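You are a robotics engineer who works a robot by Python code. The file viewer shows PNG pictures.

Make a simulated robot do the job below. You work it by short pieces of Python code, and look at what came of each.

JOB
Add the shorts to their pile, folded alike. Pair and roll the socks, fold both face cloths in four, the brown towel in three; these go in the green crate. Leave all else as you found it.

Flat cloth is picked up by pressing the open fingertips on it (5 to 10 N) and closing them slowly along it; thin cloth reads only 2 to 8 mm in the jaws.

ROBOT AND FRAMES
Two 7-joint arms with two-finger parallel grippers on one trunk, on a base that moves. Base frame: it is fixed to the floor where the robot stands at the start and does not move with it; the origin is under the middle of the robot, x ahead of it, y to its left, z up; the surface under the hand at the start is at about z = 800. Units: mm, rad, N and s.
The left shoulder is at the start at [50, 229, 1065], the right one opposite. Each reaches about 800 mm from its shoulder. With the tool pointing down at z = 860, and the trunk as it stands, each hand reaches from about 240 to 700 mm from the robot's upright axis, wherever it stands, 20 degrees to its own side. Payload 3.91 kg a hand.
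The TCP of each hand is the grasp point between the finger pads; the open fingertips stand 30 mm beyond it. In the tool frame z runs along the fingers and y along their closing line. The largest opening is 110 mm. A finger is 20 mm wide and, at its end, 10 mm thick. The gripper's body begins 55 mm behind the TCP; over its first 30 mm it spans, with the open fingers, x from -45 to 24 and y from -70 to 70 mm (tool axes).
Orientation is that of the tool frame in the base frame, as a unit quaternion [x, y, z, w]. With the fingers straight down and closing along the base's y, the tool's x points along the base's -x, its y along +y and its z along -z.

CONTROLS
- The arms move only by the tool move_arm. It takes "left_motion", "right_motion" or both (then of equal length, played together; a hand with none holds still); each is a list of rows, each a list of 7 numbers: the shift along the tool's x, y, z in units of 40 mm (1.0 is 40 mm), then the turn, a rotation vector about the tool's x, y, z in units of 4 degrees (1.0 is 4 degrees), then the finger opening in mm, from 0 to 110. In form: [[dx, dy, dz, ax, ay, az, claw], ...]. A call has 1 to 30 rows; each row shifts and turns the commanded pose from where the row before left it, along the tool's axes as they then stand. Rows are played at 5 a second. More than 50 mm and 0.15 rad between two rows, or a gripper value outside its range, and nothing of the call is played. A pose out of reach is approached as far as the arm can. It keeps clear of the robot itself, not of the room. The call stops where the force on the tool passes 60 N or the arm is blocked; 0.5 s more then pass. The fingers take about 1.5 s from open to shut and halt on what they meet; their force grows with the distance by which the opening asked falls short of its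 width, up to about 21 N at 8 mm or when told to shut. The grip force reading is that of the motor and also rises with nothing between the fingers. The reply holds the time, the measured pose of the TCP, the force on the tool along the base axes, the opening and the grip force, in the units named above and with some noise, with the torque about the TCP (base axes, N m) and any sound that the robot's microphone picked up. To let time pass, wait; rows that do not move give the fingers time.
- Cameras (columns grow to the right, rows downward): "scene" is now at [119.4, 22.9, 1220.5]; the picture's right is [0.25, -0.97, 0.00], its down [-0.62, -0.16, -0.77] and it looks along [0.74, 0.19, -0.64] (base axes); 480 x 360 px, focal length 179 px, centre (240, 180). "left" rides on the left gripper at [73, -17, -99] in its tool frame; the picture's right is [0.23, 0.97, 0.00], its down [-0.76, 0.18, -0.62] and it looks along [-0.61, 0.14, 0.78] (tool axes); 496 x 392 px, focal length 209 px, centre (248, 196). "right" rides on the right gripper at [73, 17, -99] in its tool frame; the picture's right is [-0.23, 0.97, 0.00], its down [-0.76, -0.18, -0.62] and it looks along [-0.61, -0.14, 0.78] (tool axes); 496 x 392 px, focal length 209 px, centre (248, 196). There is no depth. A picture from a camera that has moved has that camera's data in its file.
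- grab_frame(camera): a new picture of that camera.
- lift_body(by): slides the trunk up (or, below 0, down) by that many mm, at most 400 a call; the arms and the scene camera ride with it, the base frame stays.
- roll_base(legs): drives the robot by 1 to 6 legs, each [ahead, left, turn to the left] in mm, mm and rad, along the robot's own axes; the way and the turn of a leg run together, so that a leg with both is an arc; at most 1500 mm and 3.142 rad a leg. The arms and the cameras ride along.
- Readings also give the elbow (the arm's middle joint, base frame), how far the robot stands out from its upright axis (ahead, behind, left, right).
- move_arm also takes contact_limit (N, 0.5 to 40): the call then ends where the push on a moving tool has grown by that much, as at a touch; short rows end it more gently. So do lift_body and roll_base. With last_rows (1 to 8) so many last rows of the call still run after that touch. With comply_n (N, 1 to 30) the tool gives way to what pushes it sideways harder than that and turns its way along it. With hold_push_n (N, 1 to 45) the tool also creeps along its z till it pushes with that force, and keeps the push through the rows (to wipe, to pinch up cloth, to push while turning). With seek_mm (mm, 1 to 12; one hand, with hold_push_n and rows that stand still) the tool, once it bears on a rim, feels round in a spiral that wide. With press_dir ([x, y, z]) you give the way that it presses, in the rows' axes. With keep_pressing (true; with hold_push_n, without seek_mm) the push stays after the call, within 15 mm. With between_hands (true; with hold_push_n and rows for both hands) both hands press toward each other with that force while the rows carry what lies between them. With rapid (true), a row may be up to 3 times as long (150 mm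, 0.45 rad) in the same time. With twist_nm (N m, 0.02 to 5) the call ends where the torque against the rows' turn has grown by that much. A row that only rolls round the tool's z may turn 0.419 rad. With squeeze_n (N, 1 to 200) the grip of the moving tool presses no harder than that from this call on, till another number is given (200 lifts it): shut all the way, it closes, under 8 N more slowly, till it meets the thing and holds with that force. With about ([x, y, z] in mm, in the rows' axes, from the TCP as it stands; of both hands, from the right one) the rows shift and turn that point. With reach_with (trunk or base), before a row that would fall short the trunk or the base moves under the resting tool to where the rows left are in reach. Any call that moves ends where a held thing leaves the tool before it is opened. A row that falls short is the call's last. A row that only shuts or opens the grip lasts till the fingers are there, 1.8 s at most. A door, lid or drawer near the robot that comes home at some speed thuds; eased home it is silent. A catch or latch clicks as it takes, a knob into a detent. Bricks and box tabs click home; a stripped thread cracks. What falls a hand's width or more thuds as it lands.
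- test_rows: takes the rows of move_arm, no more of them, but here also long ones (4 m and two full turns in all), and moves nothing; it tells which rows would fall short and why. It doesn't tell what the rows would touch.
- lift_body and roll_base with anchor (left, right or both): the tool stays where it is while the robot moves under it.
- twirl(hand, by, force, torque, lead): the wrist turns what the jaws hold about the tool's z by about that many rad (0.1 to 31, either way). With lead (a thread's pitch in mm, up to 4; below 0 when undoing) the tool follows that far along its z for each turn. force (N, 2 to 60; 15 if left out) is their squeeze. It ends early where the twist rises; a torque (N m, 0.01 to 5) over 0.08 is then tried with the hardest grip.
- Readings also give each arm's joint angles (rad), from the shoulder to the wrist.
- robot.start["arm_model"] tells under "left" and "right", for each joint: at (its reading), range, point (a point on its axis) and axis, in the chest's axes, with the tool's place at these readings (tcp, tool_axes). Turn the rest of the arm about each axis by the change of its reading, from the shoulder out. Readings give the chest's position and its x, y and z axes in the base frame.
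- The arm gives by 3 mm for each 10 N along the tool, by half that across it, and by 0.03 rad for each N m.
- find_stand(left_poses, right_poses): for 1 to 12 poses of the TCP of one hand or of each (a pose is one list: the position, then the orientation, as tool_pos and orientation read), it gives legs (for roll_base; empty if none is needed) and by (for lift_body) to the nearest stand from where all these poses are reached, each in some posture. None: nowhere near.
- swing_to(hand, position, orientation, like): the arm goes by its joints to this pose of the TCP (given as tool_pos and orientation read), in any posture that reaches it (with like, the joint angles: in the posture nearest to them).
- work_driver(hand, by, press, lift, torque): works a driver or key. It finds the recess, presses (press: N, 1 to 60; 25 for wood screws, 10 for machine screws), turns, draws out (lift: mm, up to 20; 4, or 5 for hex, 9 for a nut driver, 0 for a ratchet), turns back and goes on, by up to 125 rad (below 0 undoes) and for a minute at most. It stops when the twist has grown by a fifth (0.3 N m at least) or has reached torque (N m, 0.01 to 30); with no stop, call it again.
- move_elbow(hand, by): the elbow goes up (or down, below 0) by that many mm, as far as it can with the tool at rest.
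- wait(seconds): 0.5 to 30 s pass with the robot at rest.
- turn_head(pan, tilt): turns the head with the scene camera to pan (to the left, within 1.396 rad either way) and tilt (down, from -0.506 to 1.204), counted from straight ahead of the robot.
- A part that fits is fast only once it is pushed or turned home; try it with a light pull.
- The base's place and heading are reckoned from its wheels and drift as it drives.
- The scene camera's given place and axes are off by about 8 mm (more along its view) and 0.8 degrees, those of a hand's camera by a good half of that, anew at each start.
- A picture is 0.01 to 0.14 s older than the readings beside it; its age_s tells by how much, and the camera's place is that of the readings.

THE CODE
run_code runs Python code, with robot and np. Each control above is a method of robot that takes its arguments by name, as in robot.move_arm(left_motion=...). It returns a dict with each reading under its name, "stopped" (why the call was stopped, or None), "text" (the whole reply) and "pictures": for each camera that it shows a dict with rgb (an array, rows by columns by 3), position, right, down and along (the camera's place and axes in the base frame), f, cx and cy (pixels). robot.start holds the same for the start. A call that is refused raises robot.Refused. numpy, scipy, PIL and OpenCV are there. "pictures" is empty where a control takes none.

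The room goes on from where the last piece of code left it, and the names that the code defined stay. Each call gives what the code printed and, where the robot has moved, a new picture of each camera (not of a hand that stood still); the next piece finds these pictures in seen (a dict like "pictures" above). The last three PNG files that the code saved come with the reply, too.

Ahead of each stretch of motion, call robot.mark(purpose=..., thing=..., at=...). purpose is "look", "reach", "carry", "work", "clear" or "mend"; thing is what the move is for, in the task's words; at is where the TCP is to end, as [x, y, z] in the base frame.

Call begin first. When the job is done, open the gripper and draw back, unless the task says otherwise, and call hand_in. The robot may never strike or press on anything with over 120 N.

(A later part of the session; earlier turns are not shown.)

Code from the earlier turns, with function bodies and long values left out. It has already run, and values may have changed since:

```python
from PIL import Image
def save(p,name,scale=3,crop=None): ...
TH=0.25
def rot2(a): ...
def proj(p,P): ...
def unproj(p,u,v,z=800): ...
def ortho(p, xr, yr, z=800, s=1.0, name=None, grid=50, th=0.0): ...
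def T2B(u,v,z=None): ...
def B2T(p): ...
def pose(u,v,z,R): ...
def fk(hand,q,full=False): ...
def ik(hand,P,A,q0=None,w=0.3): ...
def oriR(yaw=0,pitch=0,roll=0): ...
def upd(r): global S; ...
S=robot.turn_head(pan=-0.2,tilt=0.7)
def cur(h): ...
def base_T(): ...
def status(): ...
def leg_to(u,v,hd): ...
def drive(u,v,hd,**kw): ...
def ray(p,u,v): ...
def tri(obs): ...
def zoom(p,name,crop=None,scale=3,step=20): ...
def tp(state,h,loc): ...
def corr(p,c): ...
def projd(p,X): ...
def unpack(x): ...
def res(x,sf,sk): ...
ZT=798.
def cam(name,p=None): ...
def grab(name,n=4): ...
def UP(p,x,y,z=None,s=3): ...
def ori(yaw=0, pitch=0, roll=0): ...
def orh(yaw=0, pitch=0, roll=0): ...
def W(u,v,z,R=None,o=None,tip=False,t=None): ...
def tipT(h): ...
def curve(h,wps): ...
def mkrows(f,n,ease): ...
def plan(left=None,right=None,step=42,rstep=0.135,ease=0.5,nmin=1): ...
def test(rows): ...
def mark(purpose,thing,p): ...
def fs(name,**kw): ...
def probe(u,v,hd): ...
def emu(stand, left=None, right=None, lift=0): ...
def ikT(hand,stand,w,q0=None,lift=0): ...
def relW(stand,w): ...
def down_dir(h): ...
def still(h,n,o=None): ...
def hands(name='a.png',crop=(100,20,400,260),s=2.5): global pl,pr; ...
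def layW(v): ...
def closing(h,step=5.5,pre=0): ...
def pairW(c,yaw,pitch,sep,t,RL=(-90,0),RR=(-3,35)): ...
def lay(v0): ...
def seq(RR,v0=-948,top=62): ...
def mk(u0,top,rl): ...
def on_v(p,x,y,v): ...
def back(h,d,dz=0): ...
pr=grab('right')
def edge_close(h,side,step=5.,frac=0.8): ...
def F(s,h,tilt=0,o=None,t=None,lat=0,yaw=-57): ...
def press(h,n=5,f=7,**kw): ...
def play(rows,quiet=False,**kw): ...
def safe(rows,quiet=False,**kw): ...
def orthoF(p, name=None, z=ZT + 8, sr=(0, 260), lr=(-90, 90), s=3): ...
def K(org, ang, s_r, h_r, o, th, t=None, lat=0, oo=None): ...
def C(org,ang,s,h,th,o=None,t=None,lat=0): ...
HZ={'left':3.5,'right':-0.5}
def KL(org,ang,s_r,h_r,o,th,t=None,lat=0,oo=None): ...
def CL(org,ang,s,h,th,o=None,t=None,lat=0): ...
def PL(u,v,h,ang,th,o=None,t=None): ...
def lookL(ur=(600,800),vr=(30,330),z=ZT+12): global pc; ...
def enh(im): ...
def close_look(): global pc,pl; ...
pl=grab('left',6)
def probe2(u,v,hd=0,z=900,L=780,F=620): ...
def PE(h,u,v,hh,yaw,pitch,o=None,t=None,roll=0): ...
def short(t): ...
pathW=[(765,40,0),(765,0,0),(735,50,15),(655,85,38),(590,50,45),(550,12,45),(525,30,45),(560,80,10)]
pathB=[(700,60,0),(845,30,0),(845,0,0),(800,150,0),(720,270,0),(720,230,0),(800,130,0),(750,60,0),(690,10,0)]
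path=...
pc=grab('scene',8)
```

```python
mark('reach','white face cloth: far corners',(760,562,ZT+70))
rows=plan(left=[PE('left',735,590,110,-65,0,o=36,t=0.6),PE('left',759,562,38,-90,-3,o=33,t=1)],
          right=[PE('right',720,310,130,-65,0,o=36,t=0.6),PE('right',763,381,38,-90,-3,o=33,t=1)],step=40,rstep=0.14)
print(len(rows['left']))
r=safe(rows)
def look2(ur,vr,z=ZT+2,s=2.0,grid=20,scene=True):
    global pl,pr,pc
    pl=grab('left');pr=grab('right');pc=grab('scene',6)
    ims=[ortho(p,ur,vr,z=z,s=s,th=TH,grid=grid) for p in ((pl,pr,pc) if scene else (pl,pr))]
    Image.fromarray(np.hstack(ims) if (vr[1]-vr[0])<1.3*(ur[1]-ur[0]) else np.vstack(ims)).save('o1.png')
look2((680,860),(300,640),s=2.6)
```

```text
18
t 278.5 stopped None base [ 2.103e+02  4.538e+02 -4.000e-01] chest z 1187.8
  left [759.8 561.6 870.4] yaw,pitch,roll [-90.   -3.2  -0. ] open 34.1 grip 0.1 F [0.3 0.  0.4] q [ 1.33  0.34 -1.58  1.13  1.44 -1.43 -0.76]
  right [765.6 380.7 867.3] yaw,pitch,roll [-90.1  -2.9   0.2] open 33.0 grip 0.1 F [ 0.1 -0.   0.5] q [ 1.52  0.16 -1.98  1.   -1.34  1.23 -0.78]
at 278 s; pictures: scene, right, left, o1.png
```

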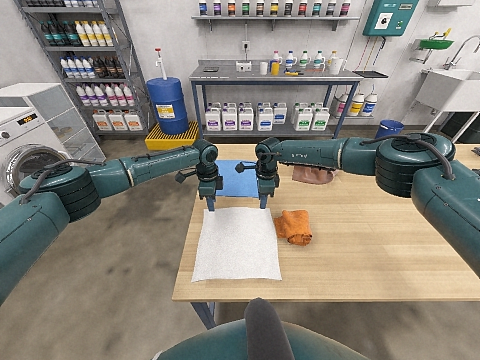

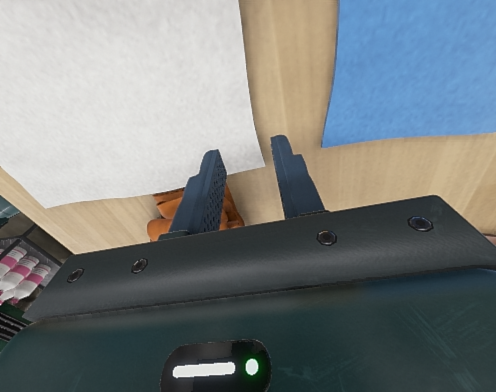

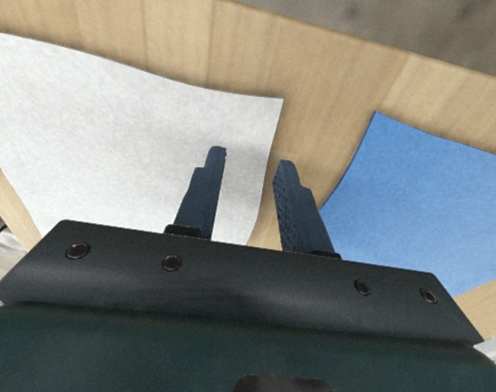

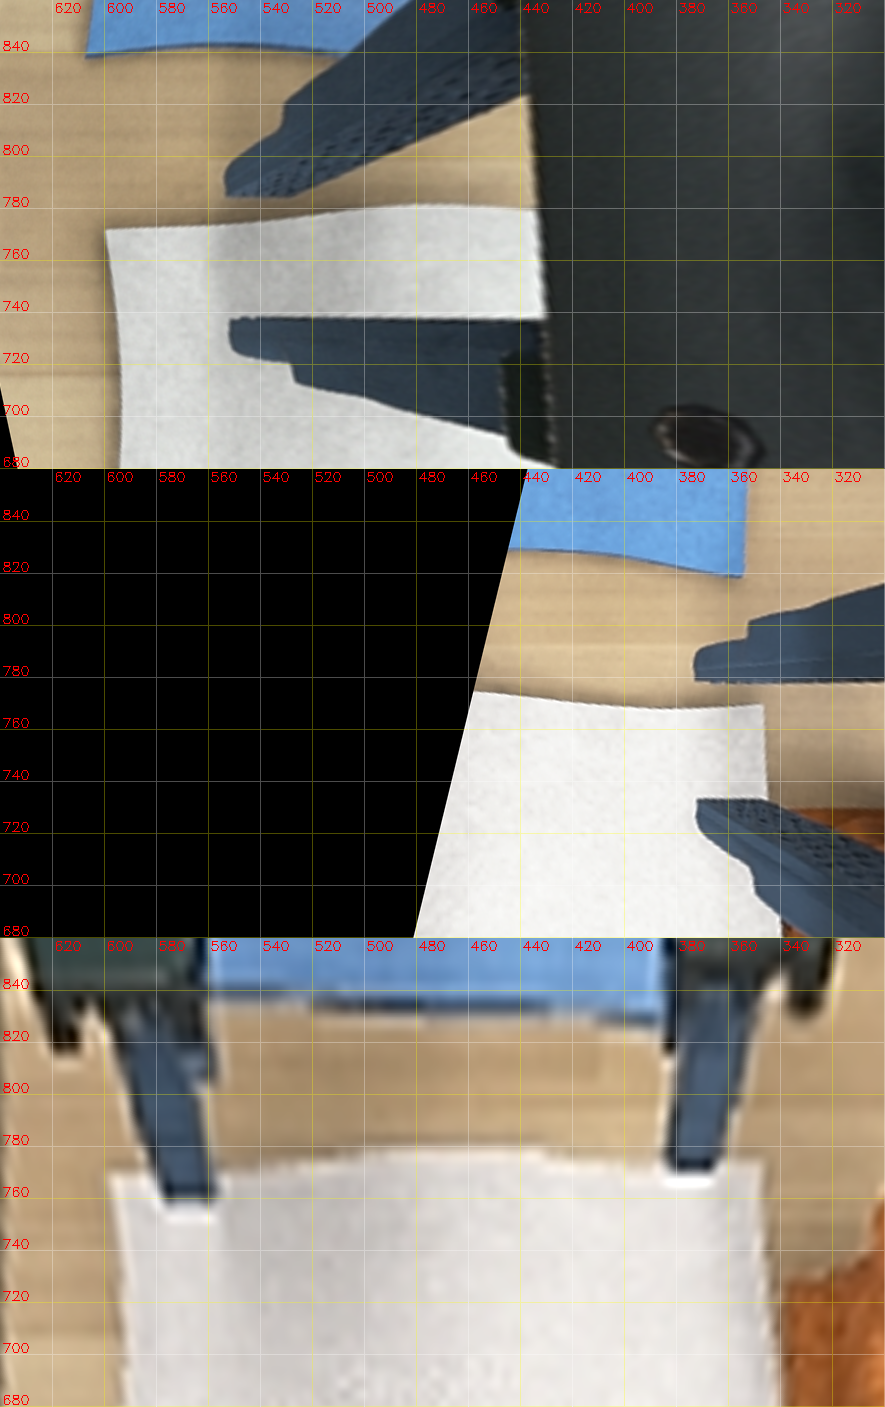

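```python
rows=plan(left=[PE('left',763,565,4,-90,-3,o=33)],right=[PE('right',757,380,4,-90,-3,o=33)],step=16)
r=safe(rows,quiet=True)
mark('work','white face cloth: pinch the far corners',(752,565,ZT+33))
def press2(n=4,f=6):
    r=play({h:still(h,n) for h in ('left','right')},quiet=True,hold_push_n=f)
    for h in ('left','right'): print('pressed',h,tipT(h).round(1),S[h+'_contact_force'])
press2()
```

```text
pressed left [763.3 565.2 801.8] [0.0, 0.8, 6.1]
pressed right [756.3 380.2 797.7] [0.3, 0.1, 5.9]
at 281 s; pictures: scene, right, left
```

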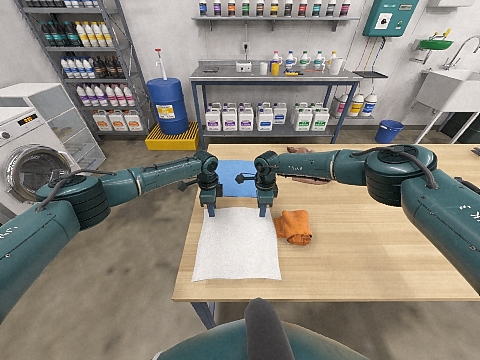

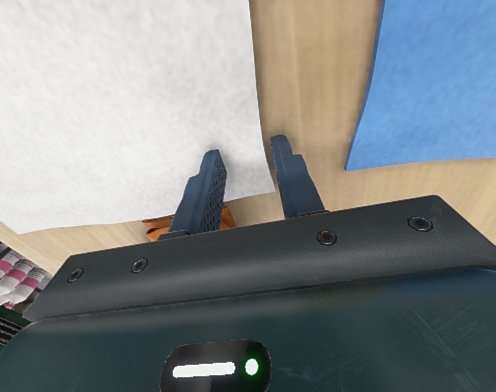

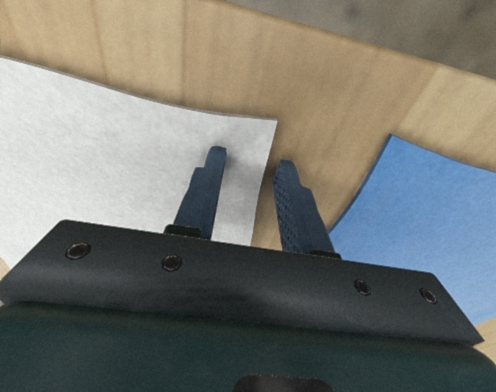

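```python
r=play({h:edge_close(h,-1,5,0.8) for h in ('left','right')},hold_push_n=6)
print(tipT('left'),tipT('right'))
hands(crop=(150,70,350,230),s=4)
```

```text
t 287.2 stopped None base [ 2.103e+02  4.538e+02 -4.000e-01] chest z 1188.0
  left [756.2 564.9 832.4] yaw,pitch,roll [-90.1  -2.8  -0.3] open 4.4 grip 20.9 F [ 0.6 -0.5  5.2] q [ 1.26  0.33 -1.59  1.09  1.4  -1.36 -0.78]
  right [749.4 380.8 828.4] yaw,pitch,roll [-89.9  -2.9   0. ] open 6.4 grip 6.5 F [-1.   0.1  7.8] q [ 1.47  0.15 -2.04  1.02 -1.35  1.14 -0.75]
[754.68848464 564.7279507  802.43659535] [747.87986199 380.85054987 798.43938757]
at 287 s; pictures: scene, right, left, a.png
```

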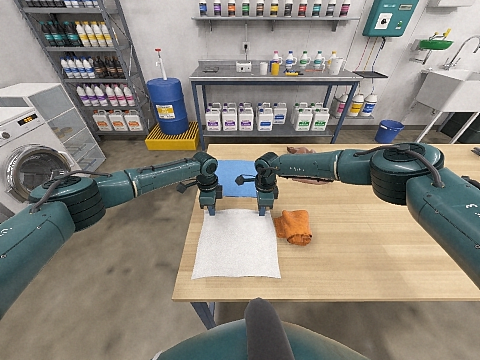

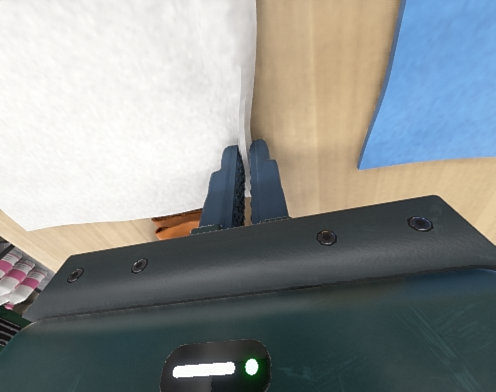

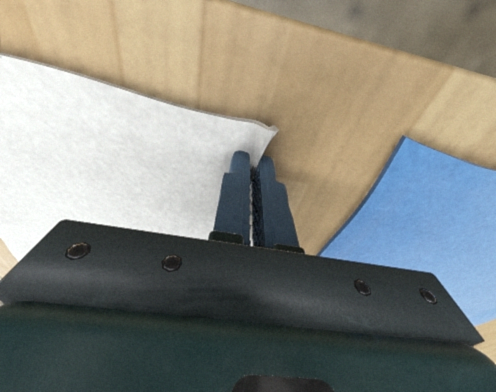

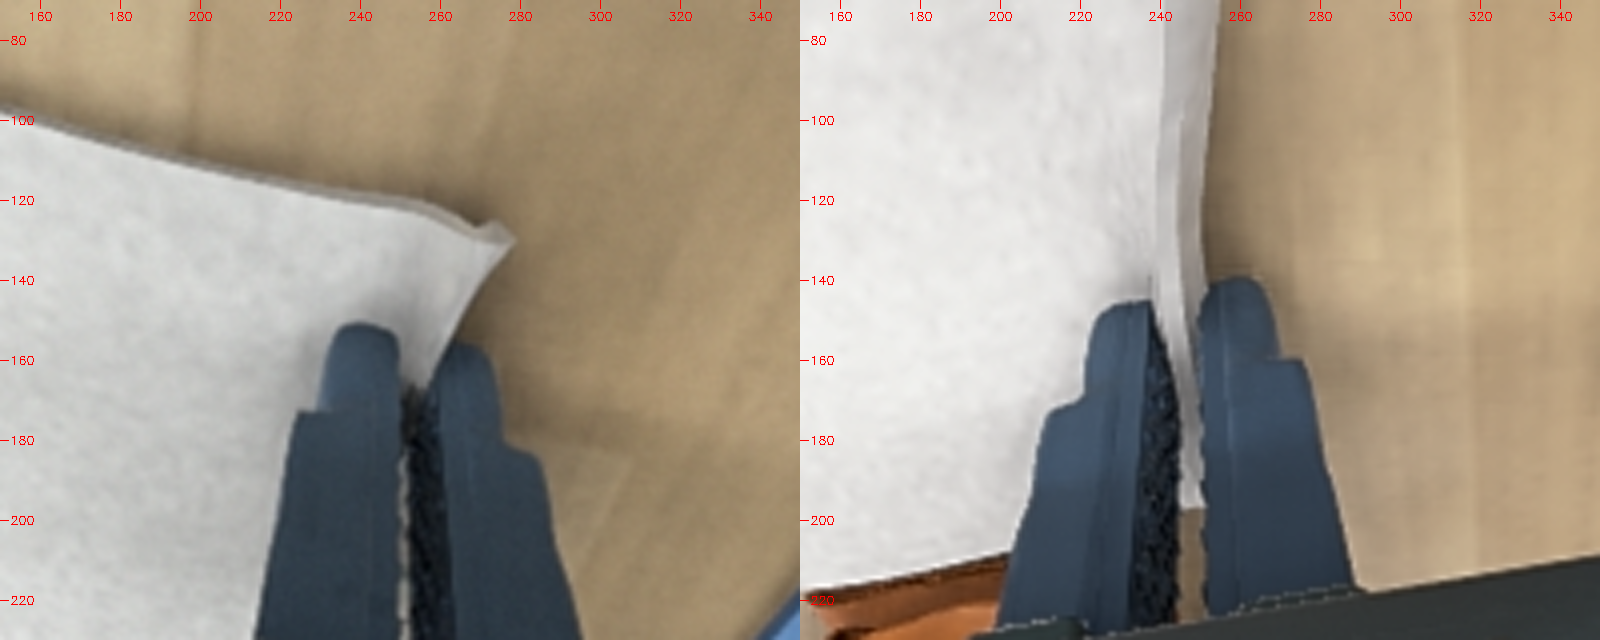

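```python
pc=grab('scene',8); a0=ortho(pc,(480,820),(310,630),z=ZT+3,s=2.0,th=TH,grid=20)
mark('work','white face cloth: fold in half',(570,564,ZT+70))
def both(path,vl,vr,dul=3,dur=-3,yaw=-90,**kw):
    L=[PE('left',u+dul,vl,hh,yaw,p,o=o,t=t) for u,hh,p,o,t in path]; R=[PE('right',u+dur,vr,hh,yaw,p,o=o,t=t) for u,hh,p,o,t in path]
    return plan(left=L,right=R,**kw)
rows=both([(745,22,2,0,0.18),(712,62,16,0,0.45),(655,84,34,0,0.72),(600,56,45,0,1.0)],564,380,step=22,rstep=0.1)
for h in rows: rows[h]=still(h,1,0.)+rows[h]
print(len(rows['left']))
r=safe(rows)
look2((480,760),(310,630),z=ZT+3,s=1.9)
Image.fromarray(a0).save('a.png')
```

```text
17
t 291.0 stopped None base [ 2.103e+02  4.538e+02 -4.000e-01] chest z 1188.6
  left [582.2 564.1 875.3] yaw,pitch,roll [-90.1  45.1   0.2] open 4.2 grip 20.6 F [-0.1  0.9 -0.2] q [ 1.15  0.65 -1.92  2.31  0.14 -1.6   0.29]
  right [575.7 379.7 871.3] yaw,pitch,roll [-89.8  45.    0.1] open 4.2 grip 20.7 F [0.1 0.7 0. ] q [ 1.61  0.2  -2.36  2.24 -2.71  1.5   0.84]
at 291 s; pictures: scene, right, left, o1.png, a.png
```

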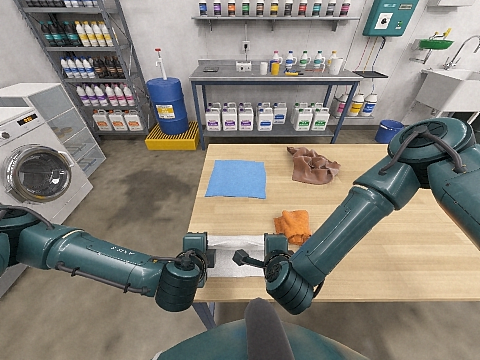

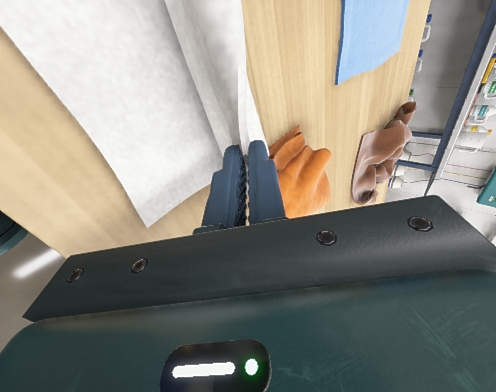

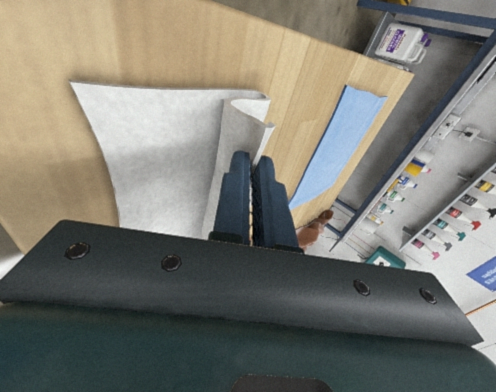

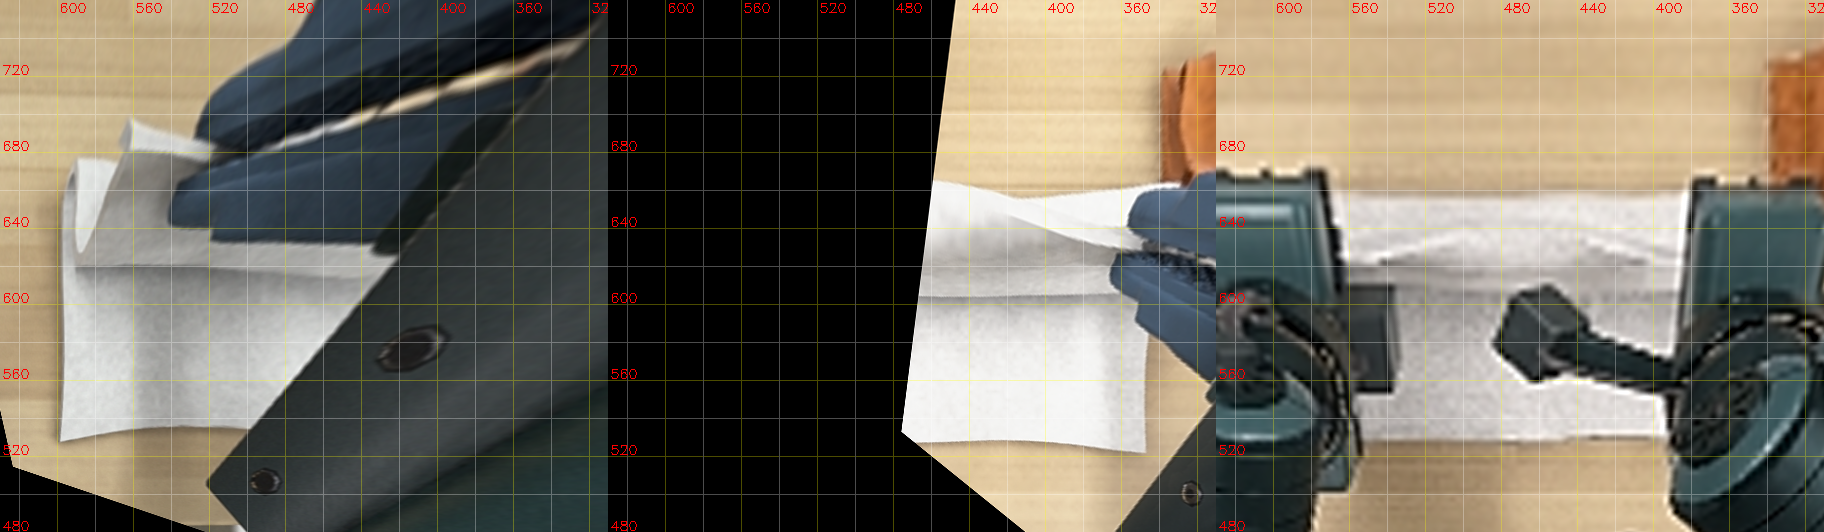

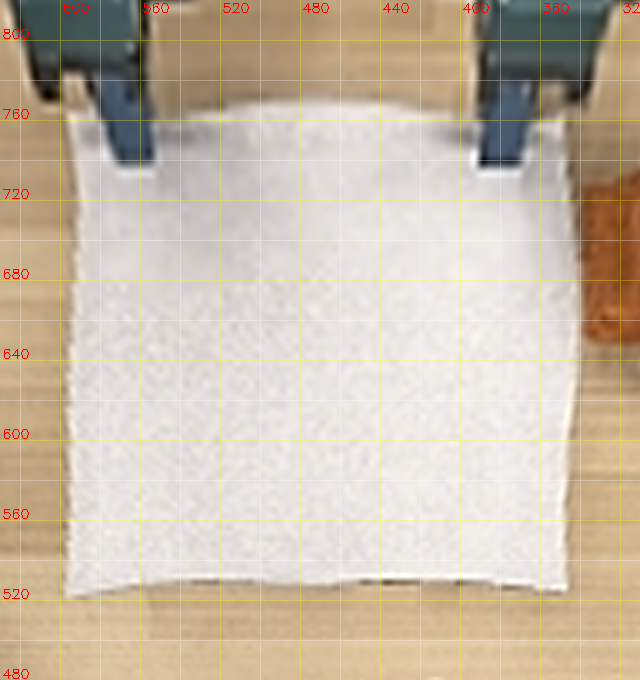

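```python
a=enh(zoom(pl,None,(170,60,310,200),6)); b=enh(zoom(pr,None,(150,0,310,160),5.25))
Image.fromarray(np.hstack([a,b[:a.shape[0]]])).save('a.png')
# side profile: intersect rays with plane v=600
def onv(p,x,y,v):
    A=B2T(unproj(p,x,y,ZT)); C_=B2T(np.array(p['position'],float)); t=(v-C_[1])/(A[1]-C_[1]); P=C_+t*(A-C_); return P.round(1)
for xy in [(70,82),(230,90),(269,99),(250,99),(225,99),(240,111),(260,119),(274,126)]:
    print(xy,onv(pl,*xy,598)-[0,0,ZT+3.5])
print(tipT('left'))
```

```text
(70, 82) [528.2 598.   -3. ]
(230, 90) [621.4 598.    2.7]
(269, 99) [643.6 598.   22.9]
(250, 99) [623.1 598.   22.4]
(225, 99) [600.8 598.   21.9]
(240, 111) [595.3 598.   42. ]
(260, 119) [599.  598.   54.5]
(274, 126) [599.7 598.   64.4]
[603.42598282 564.20565198 854.13943346]
at 291 s; pictures: a.png
```

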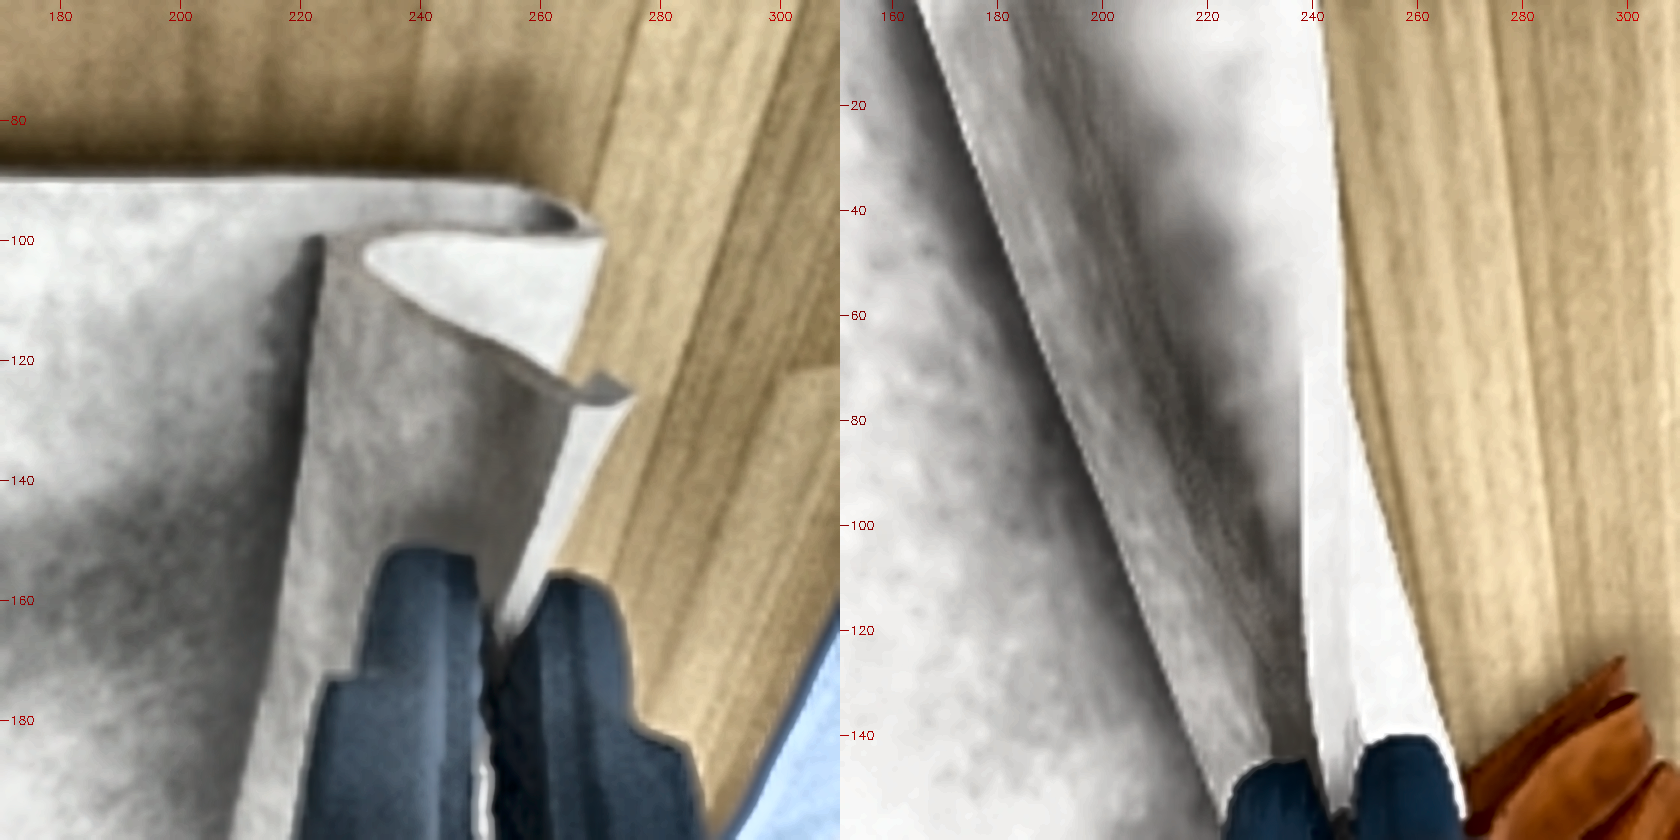

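```python
rows=both([(570,32,48,0,0.55),(551,10,48,0,1.0)],564,380,dul=4,dur=-3,step=14,rstep=0.1)
r=safe(rows)
print(tipT('left'),tipT('right'))
look2((480,760),(310,630),z=ZT+5,s=1.9)
a=enh(zoom(pl,None,(170,60,350,200),5)); b=enh(zoom(pr,None,(150,40,330,180),5))
Image.fromarray(np.hstack([a,b])).save('a.png')
```

```text
t 292.9 stopped None base [ 2.103e+02  4.538e+02 -4.000e-01] chest z 1188.7
  left [533.2 563.9 831.7] yaw,pitch,roll [-90.2  47.9  -0. ] open 4.2 grip 20.8 F [1.1 1.8 1. ] q [ 0.99  0.6  -2.05  2.29 -0.13 -1.69  0.38]
  right [526.9 380.5 829.8] yaw,pitch,roll [-90.2  48.3  -0.1] open 4.2 grip 20.5 F [2.3 0.  6. ] q [ 1.41  0.09 -2.46  2.22 -2.86  1.7   0.97]
[555.45758125 563.89388194 811.5953261 ] [549.31470307 380.41451881 809.84972913]
at 293 s; pictures: scene, right, left, o1.png, a.png
```

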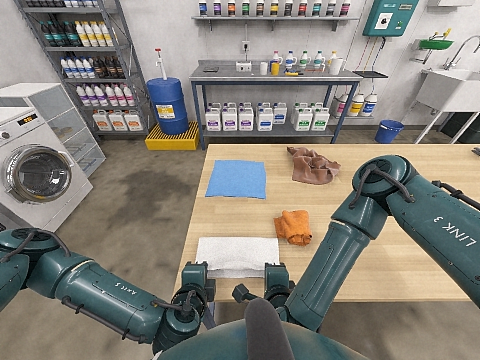

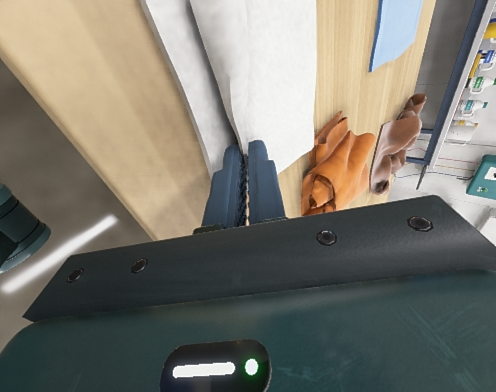

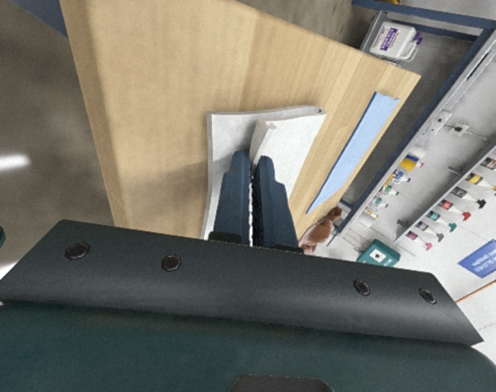

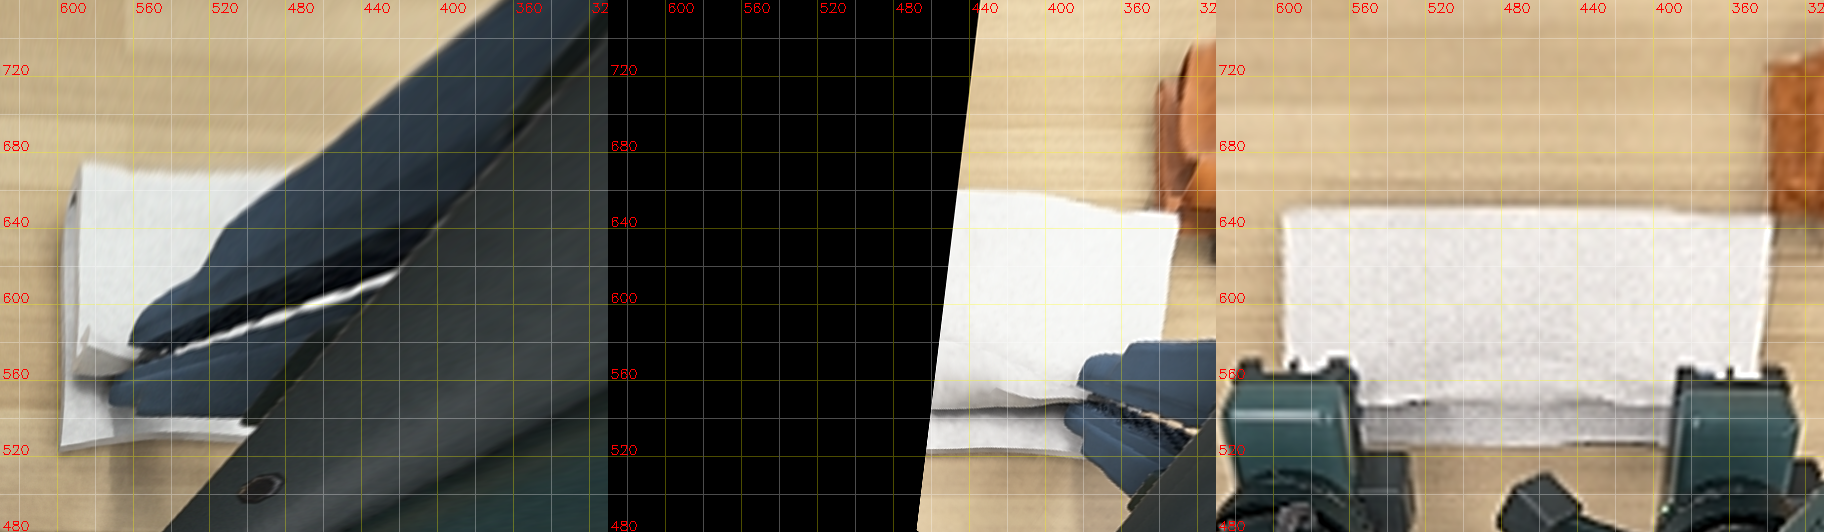

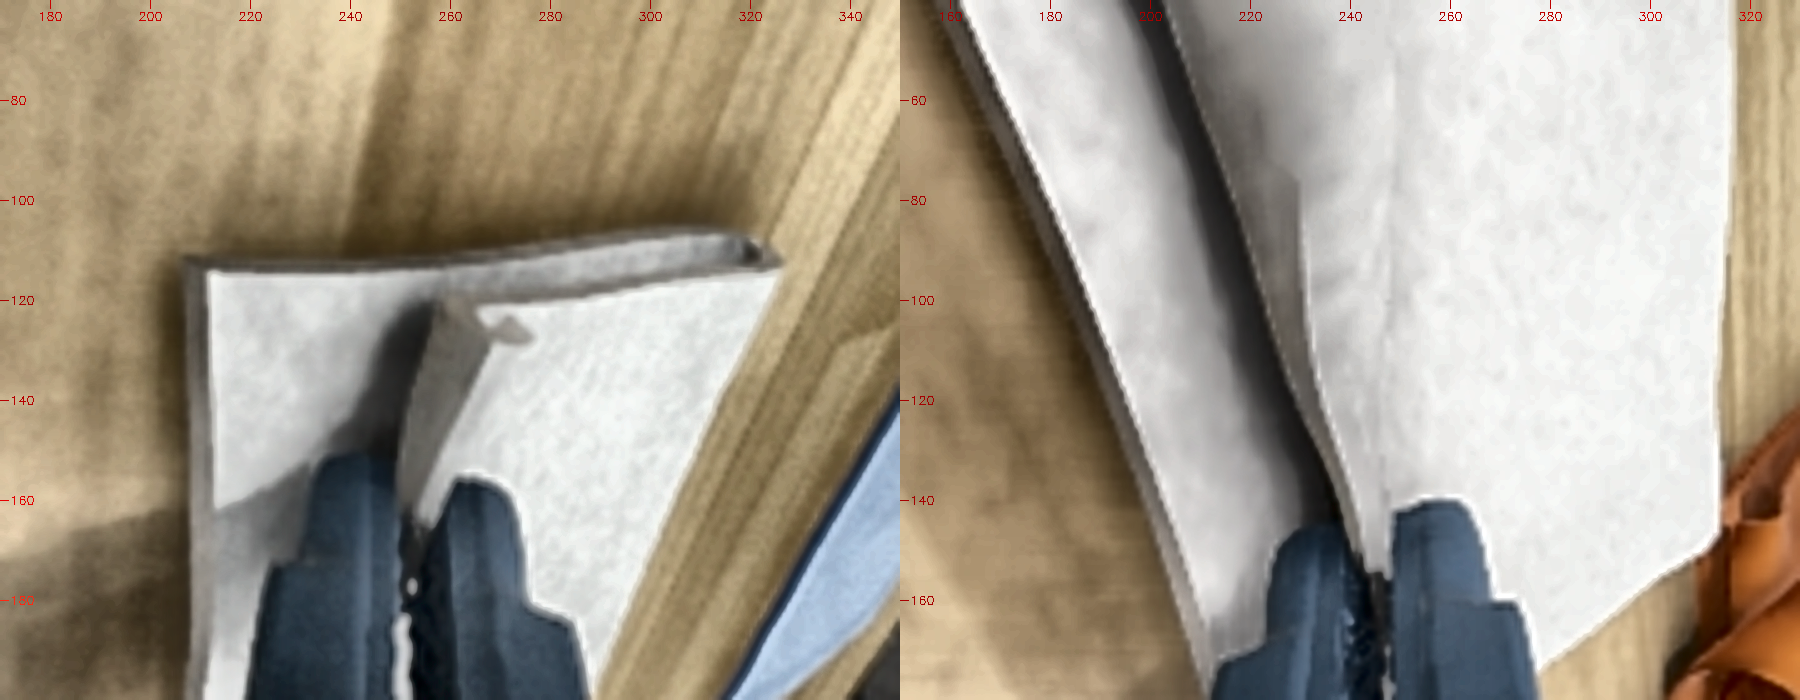

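```python
mark('clear','white face cloth',(548,564,ZT+62))
rows=both([(555,17,47,18,0.25),(543,24,38,32,0.55),(546,30,8,48,1.0)],564,380,dul=4,dur=-3,step=10,rstep=0.12,ease=0.2)
print(len(rows['left']))
r=safe(rows)
look2((480,760),(310,630),z=ZT+5,s=1.9)
a=enh(zoom(pl,None,(150,40,350,200),4.5)); b=enh(zoom(pr,None,(140,40,340,200),4.5))
Image.fromarray(np.hstack([a,b])).save('a.png')
```

```text
11
t 295.9 stopped None base [ 2.103e+02  4.538e+02 -4.000e-01] chest z 1188.2
  left [544.8 563.7 861.4] yaw,pitch,roll [-89.6   8.2   0.1] open 48.6 grip 0.1 F [0.1 0.1 0.6] q [ 1.2   0.68 -1.7   2.2   0.98 -1.45  0.02]
  right [538.  379.9 855.1] yaw,pitch,roll [-90.    7.7  -0.1] open 48.4 grip 0.0 F [-0.1  0.3  0.2] q [ 1.67  0.34 -2.21  2.13 -1.98  1.05  0.32]
at 296 s; pictures: scene, right, left, o1.png, a.png
```

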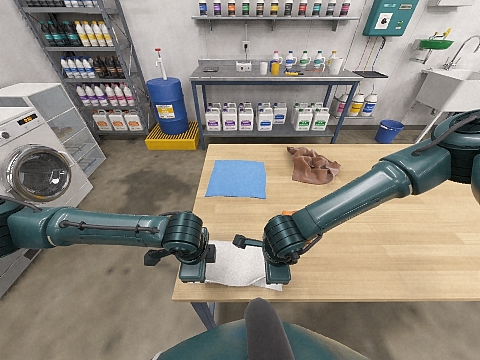

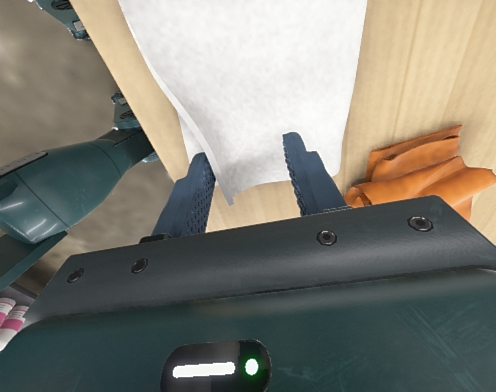

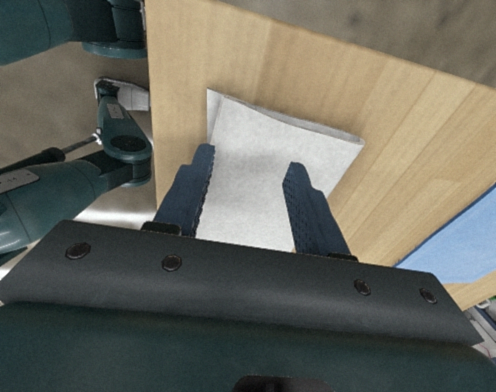

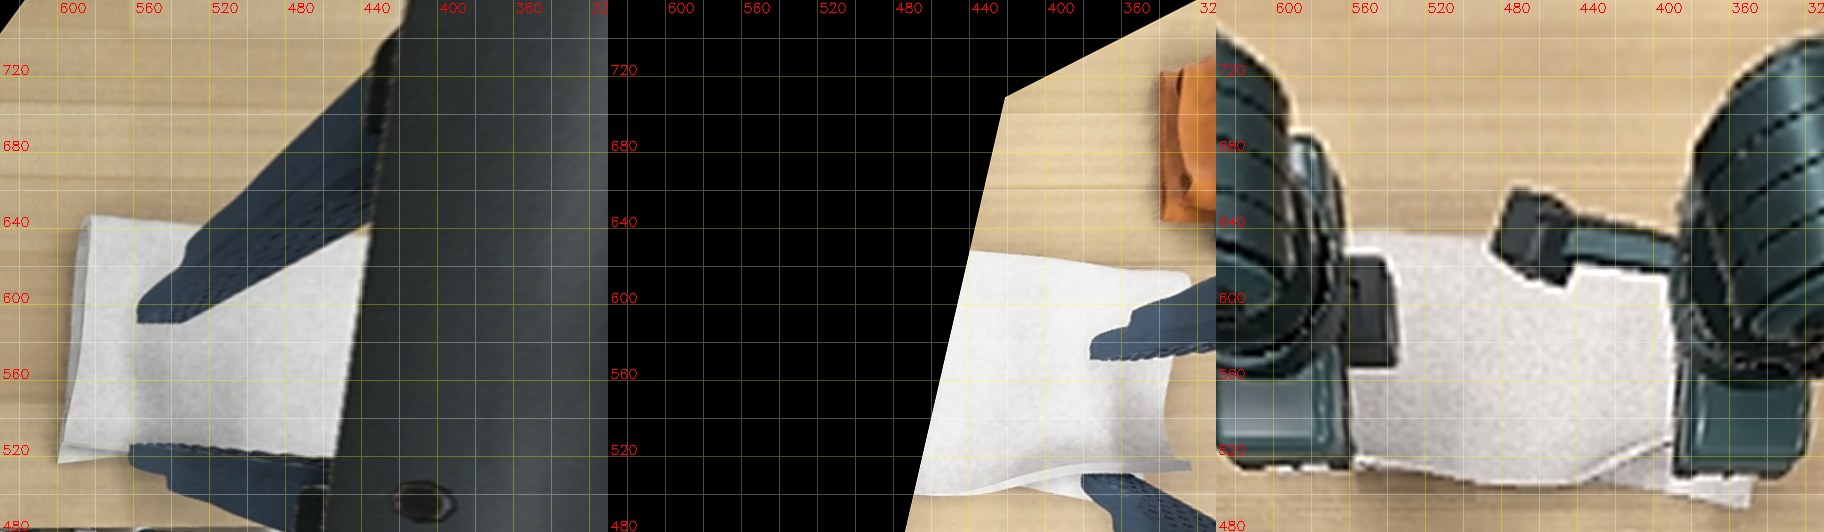

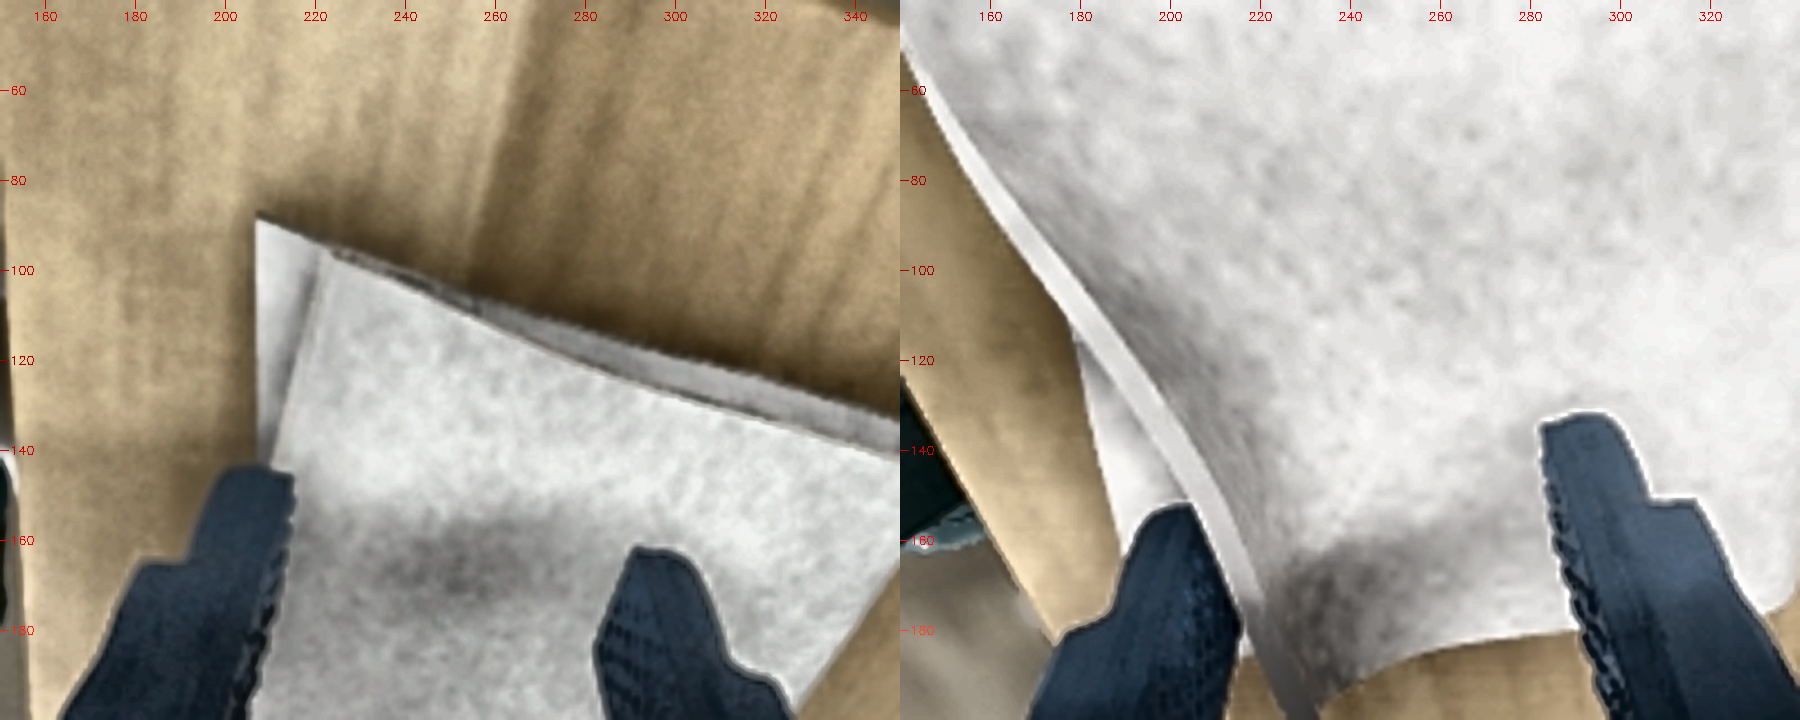

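```python
mark('reach','white face cloth: right end',(560,375,ZT+90))
rows=plan(right=[PE('right',526,378,36,-90,8,o=50,t=0.15),PE('right',535,360,85,-90,5,o=48,t=0.35),PE('right',740,240,130,-90,0,o=36,t=1.0)],
          left=[PE('left',548,564,50,-85,5,o=48,t=0.2),PE('left',560,530,85,-55,0,o=44,t=0.5),PE('left',560,375,60,-4,0,o=38,t=1.0)],step=36,rstep=0.14)
print(len(rows['left']))
r=safe(rows)
look2((460,700),(300,630),z=ZT+5,s=1.9)
a=enh(zoom(pl,None,(150,0,496,240),4))
Image.fromarray(a).save('a.png')
```

```text
17
t 299.8 stopped None base [ 2.103e+02  4.538e+02 -4.000e-01] chest z 1188.7
  left [559.9 374.9 891.7] yaw,pitch,roll [-4.3 -0.3  0.1] open 39.6 grip 0.1 F [ 0.2  0.4 -0.2] q [ 1.14  0.05 -1.48  1.66  1.15 -1.67  1.51]
  right [739.9 240.5 957.4] yaw,pitch,roll [-89.9  -0.1  -0.2] open 37.4 grip 0.1 F [0.  0.4 0.1] q [ 1.81  0.6  -2.08  1.45 -1.31  1.23 -0.82]
at 300 s; pictures: scene, right, left, o1.png, a.png
```

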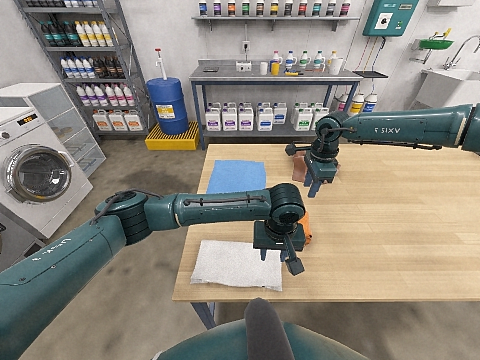

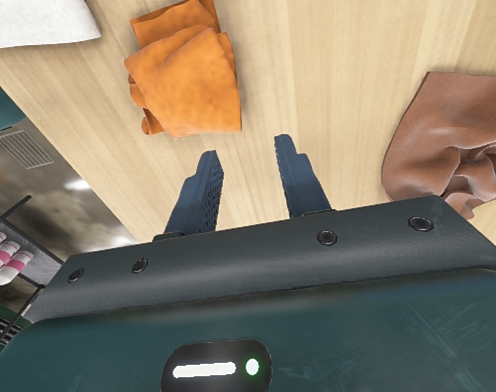

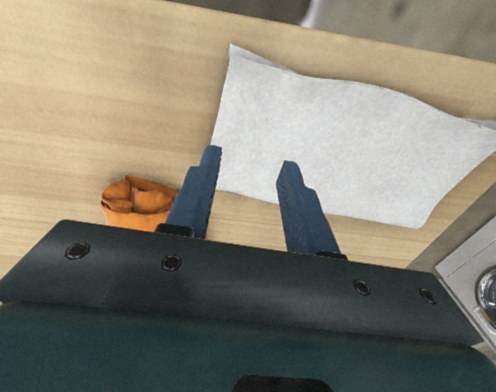

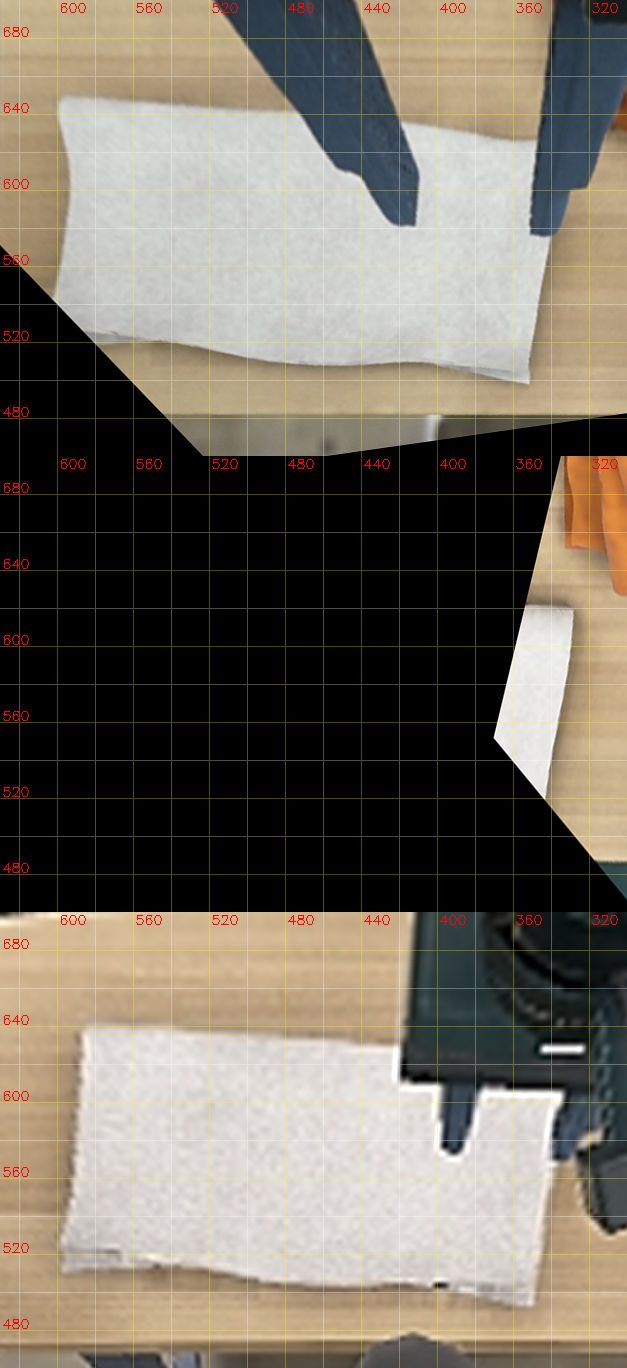

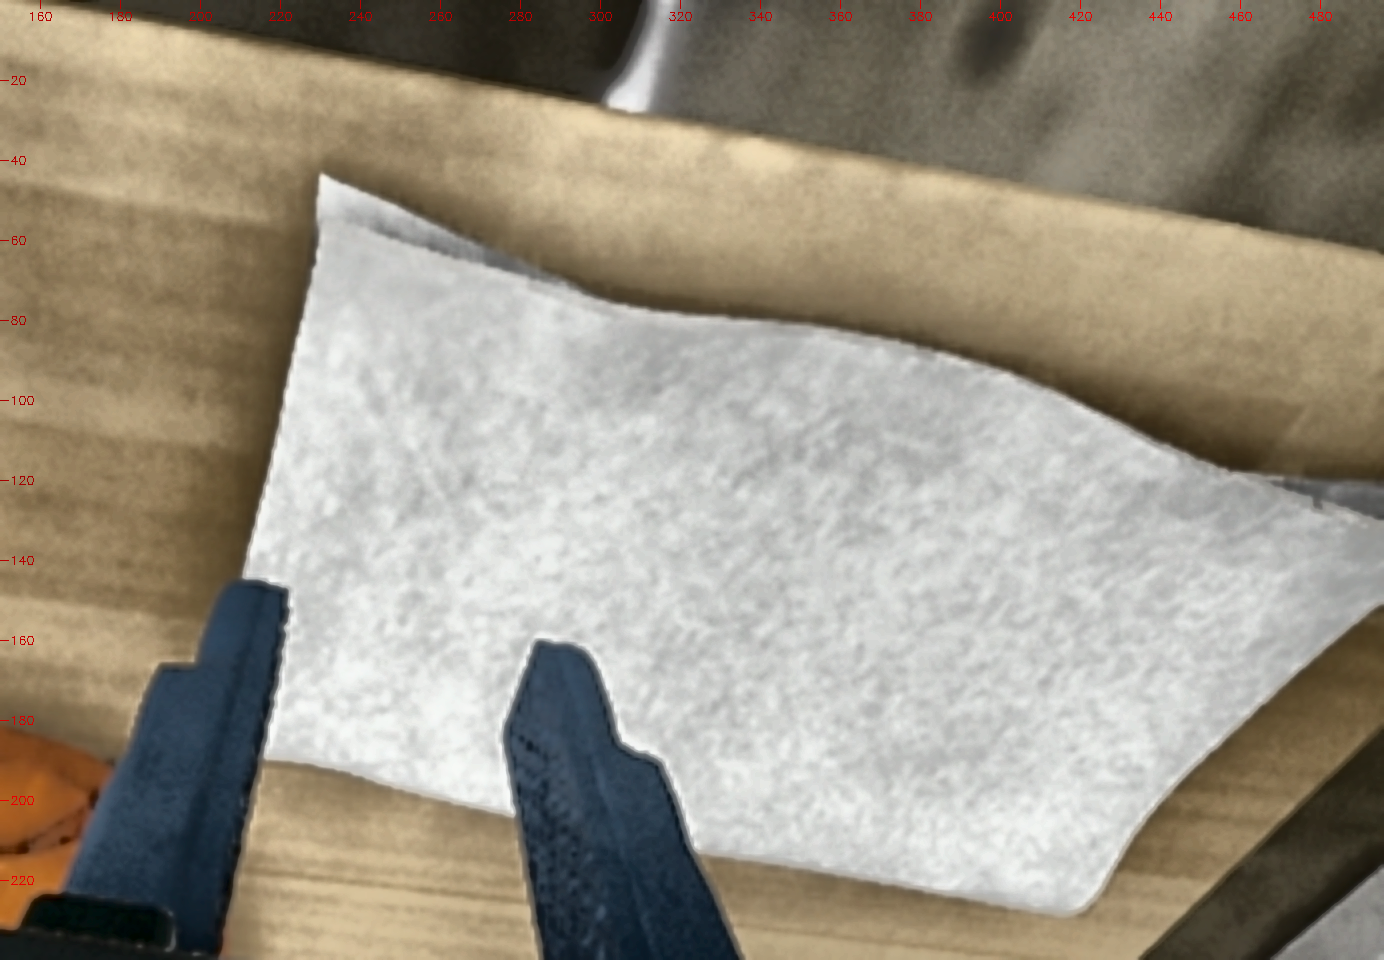

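```python
org=(562,342); ang=85
mark('reach','white face cloth: right end',(563,355,ZT+33))
rows=plan(left=[KL(org,ang,-5,22,36,-6,t=0.55),KL(org,ang,-5,3,36,-6,t=1.0)],step=18)
r=safe(rows,quiet=True)
press('left',n=4,f=6,press_dir=down_dir('left'))
mark('work','white face cloth: pinch the end',(564,367,ZT+33))
r=play({'left':edge_close('left',+1,5,0.9)},hold_push_n=6,press_dir=down_dir('left'))
print(tipT('left'))
close_look()
```

```text
pressed left [563.3 355.  802.4] [-0.3, 0.8, 4.8]
t 304.1 stopped None base [ 2.103e+02  4.538e+02 -4.000e-01] chest z 1188.7
  left [563.3 362.  833. ] yaw,pitch,roll [-5.2  0.5  5.6] open 10.8 grip 20.8 F [-0.  -0.2  6.9] q [ 1.08 -0.06 -1.58  1.46  1.07 -1.63  1.45]
  right [739.7 240.2 957.7] yaw,pitch,roll [-90.    0.   -0.3] open 37.4 grip 0.0 F [0.  0.5 0.3] q [ 1.81  0.6  -2.09  1.45 -1.32  1.23 -0.82]
[563.53052163 364.93178192 803.1448993 ]
at 304 s; pictures: scene, left, a.png
```

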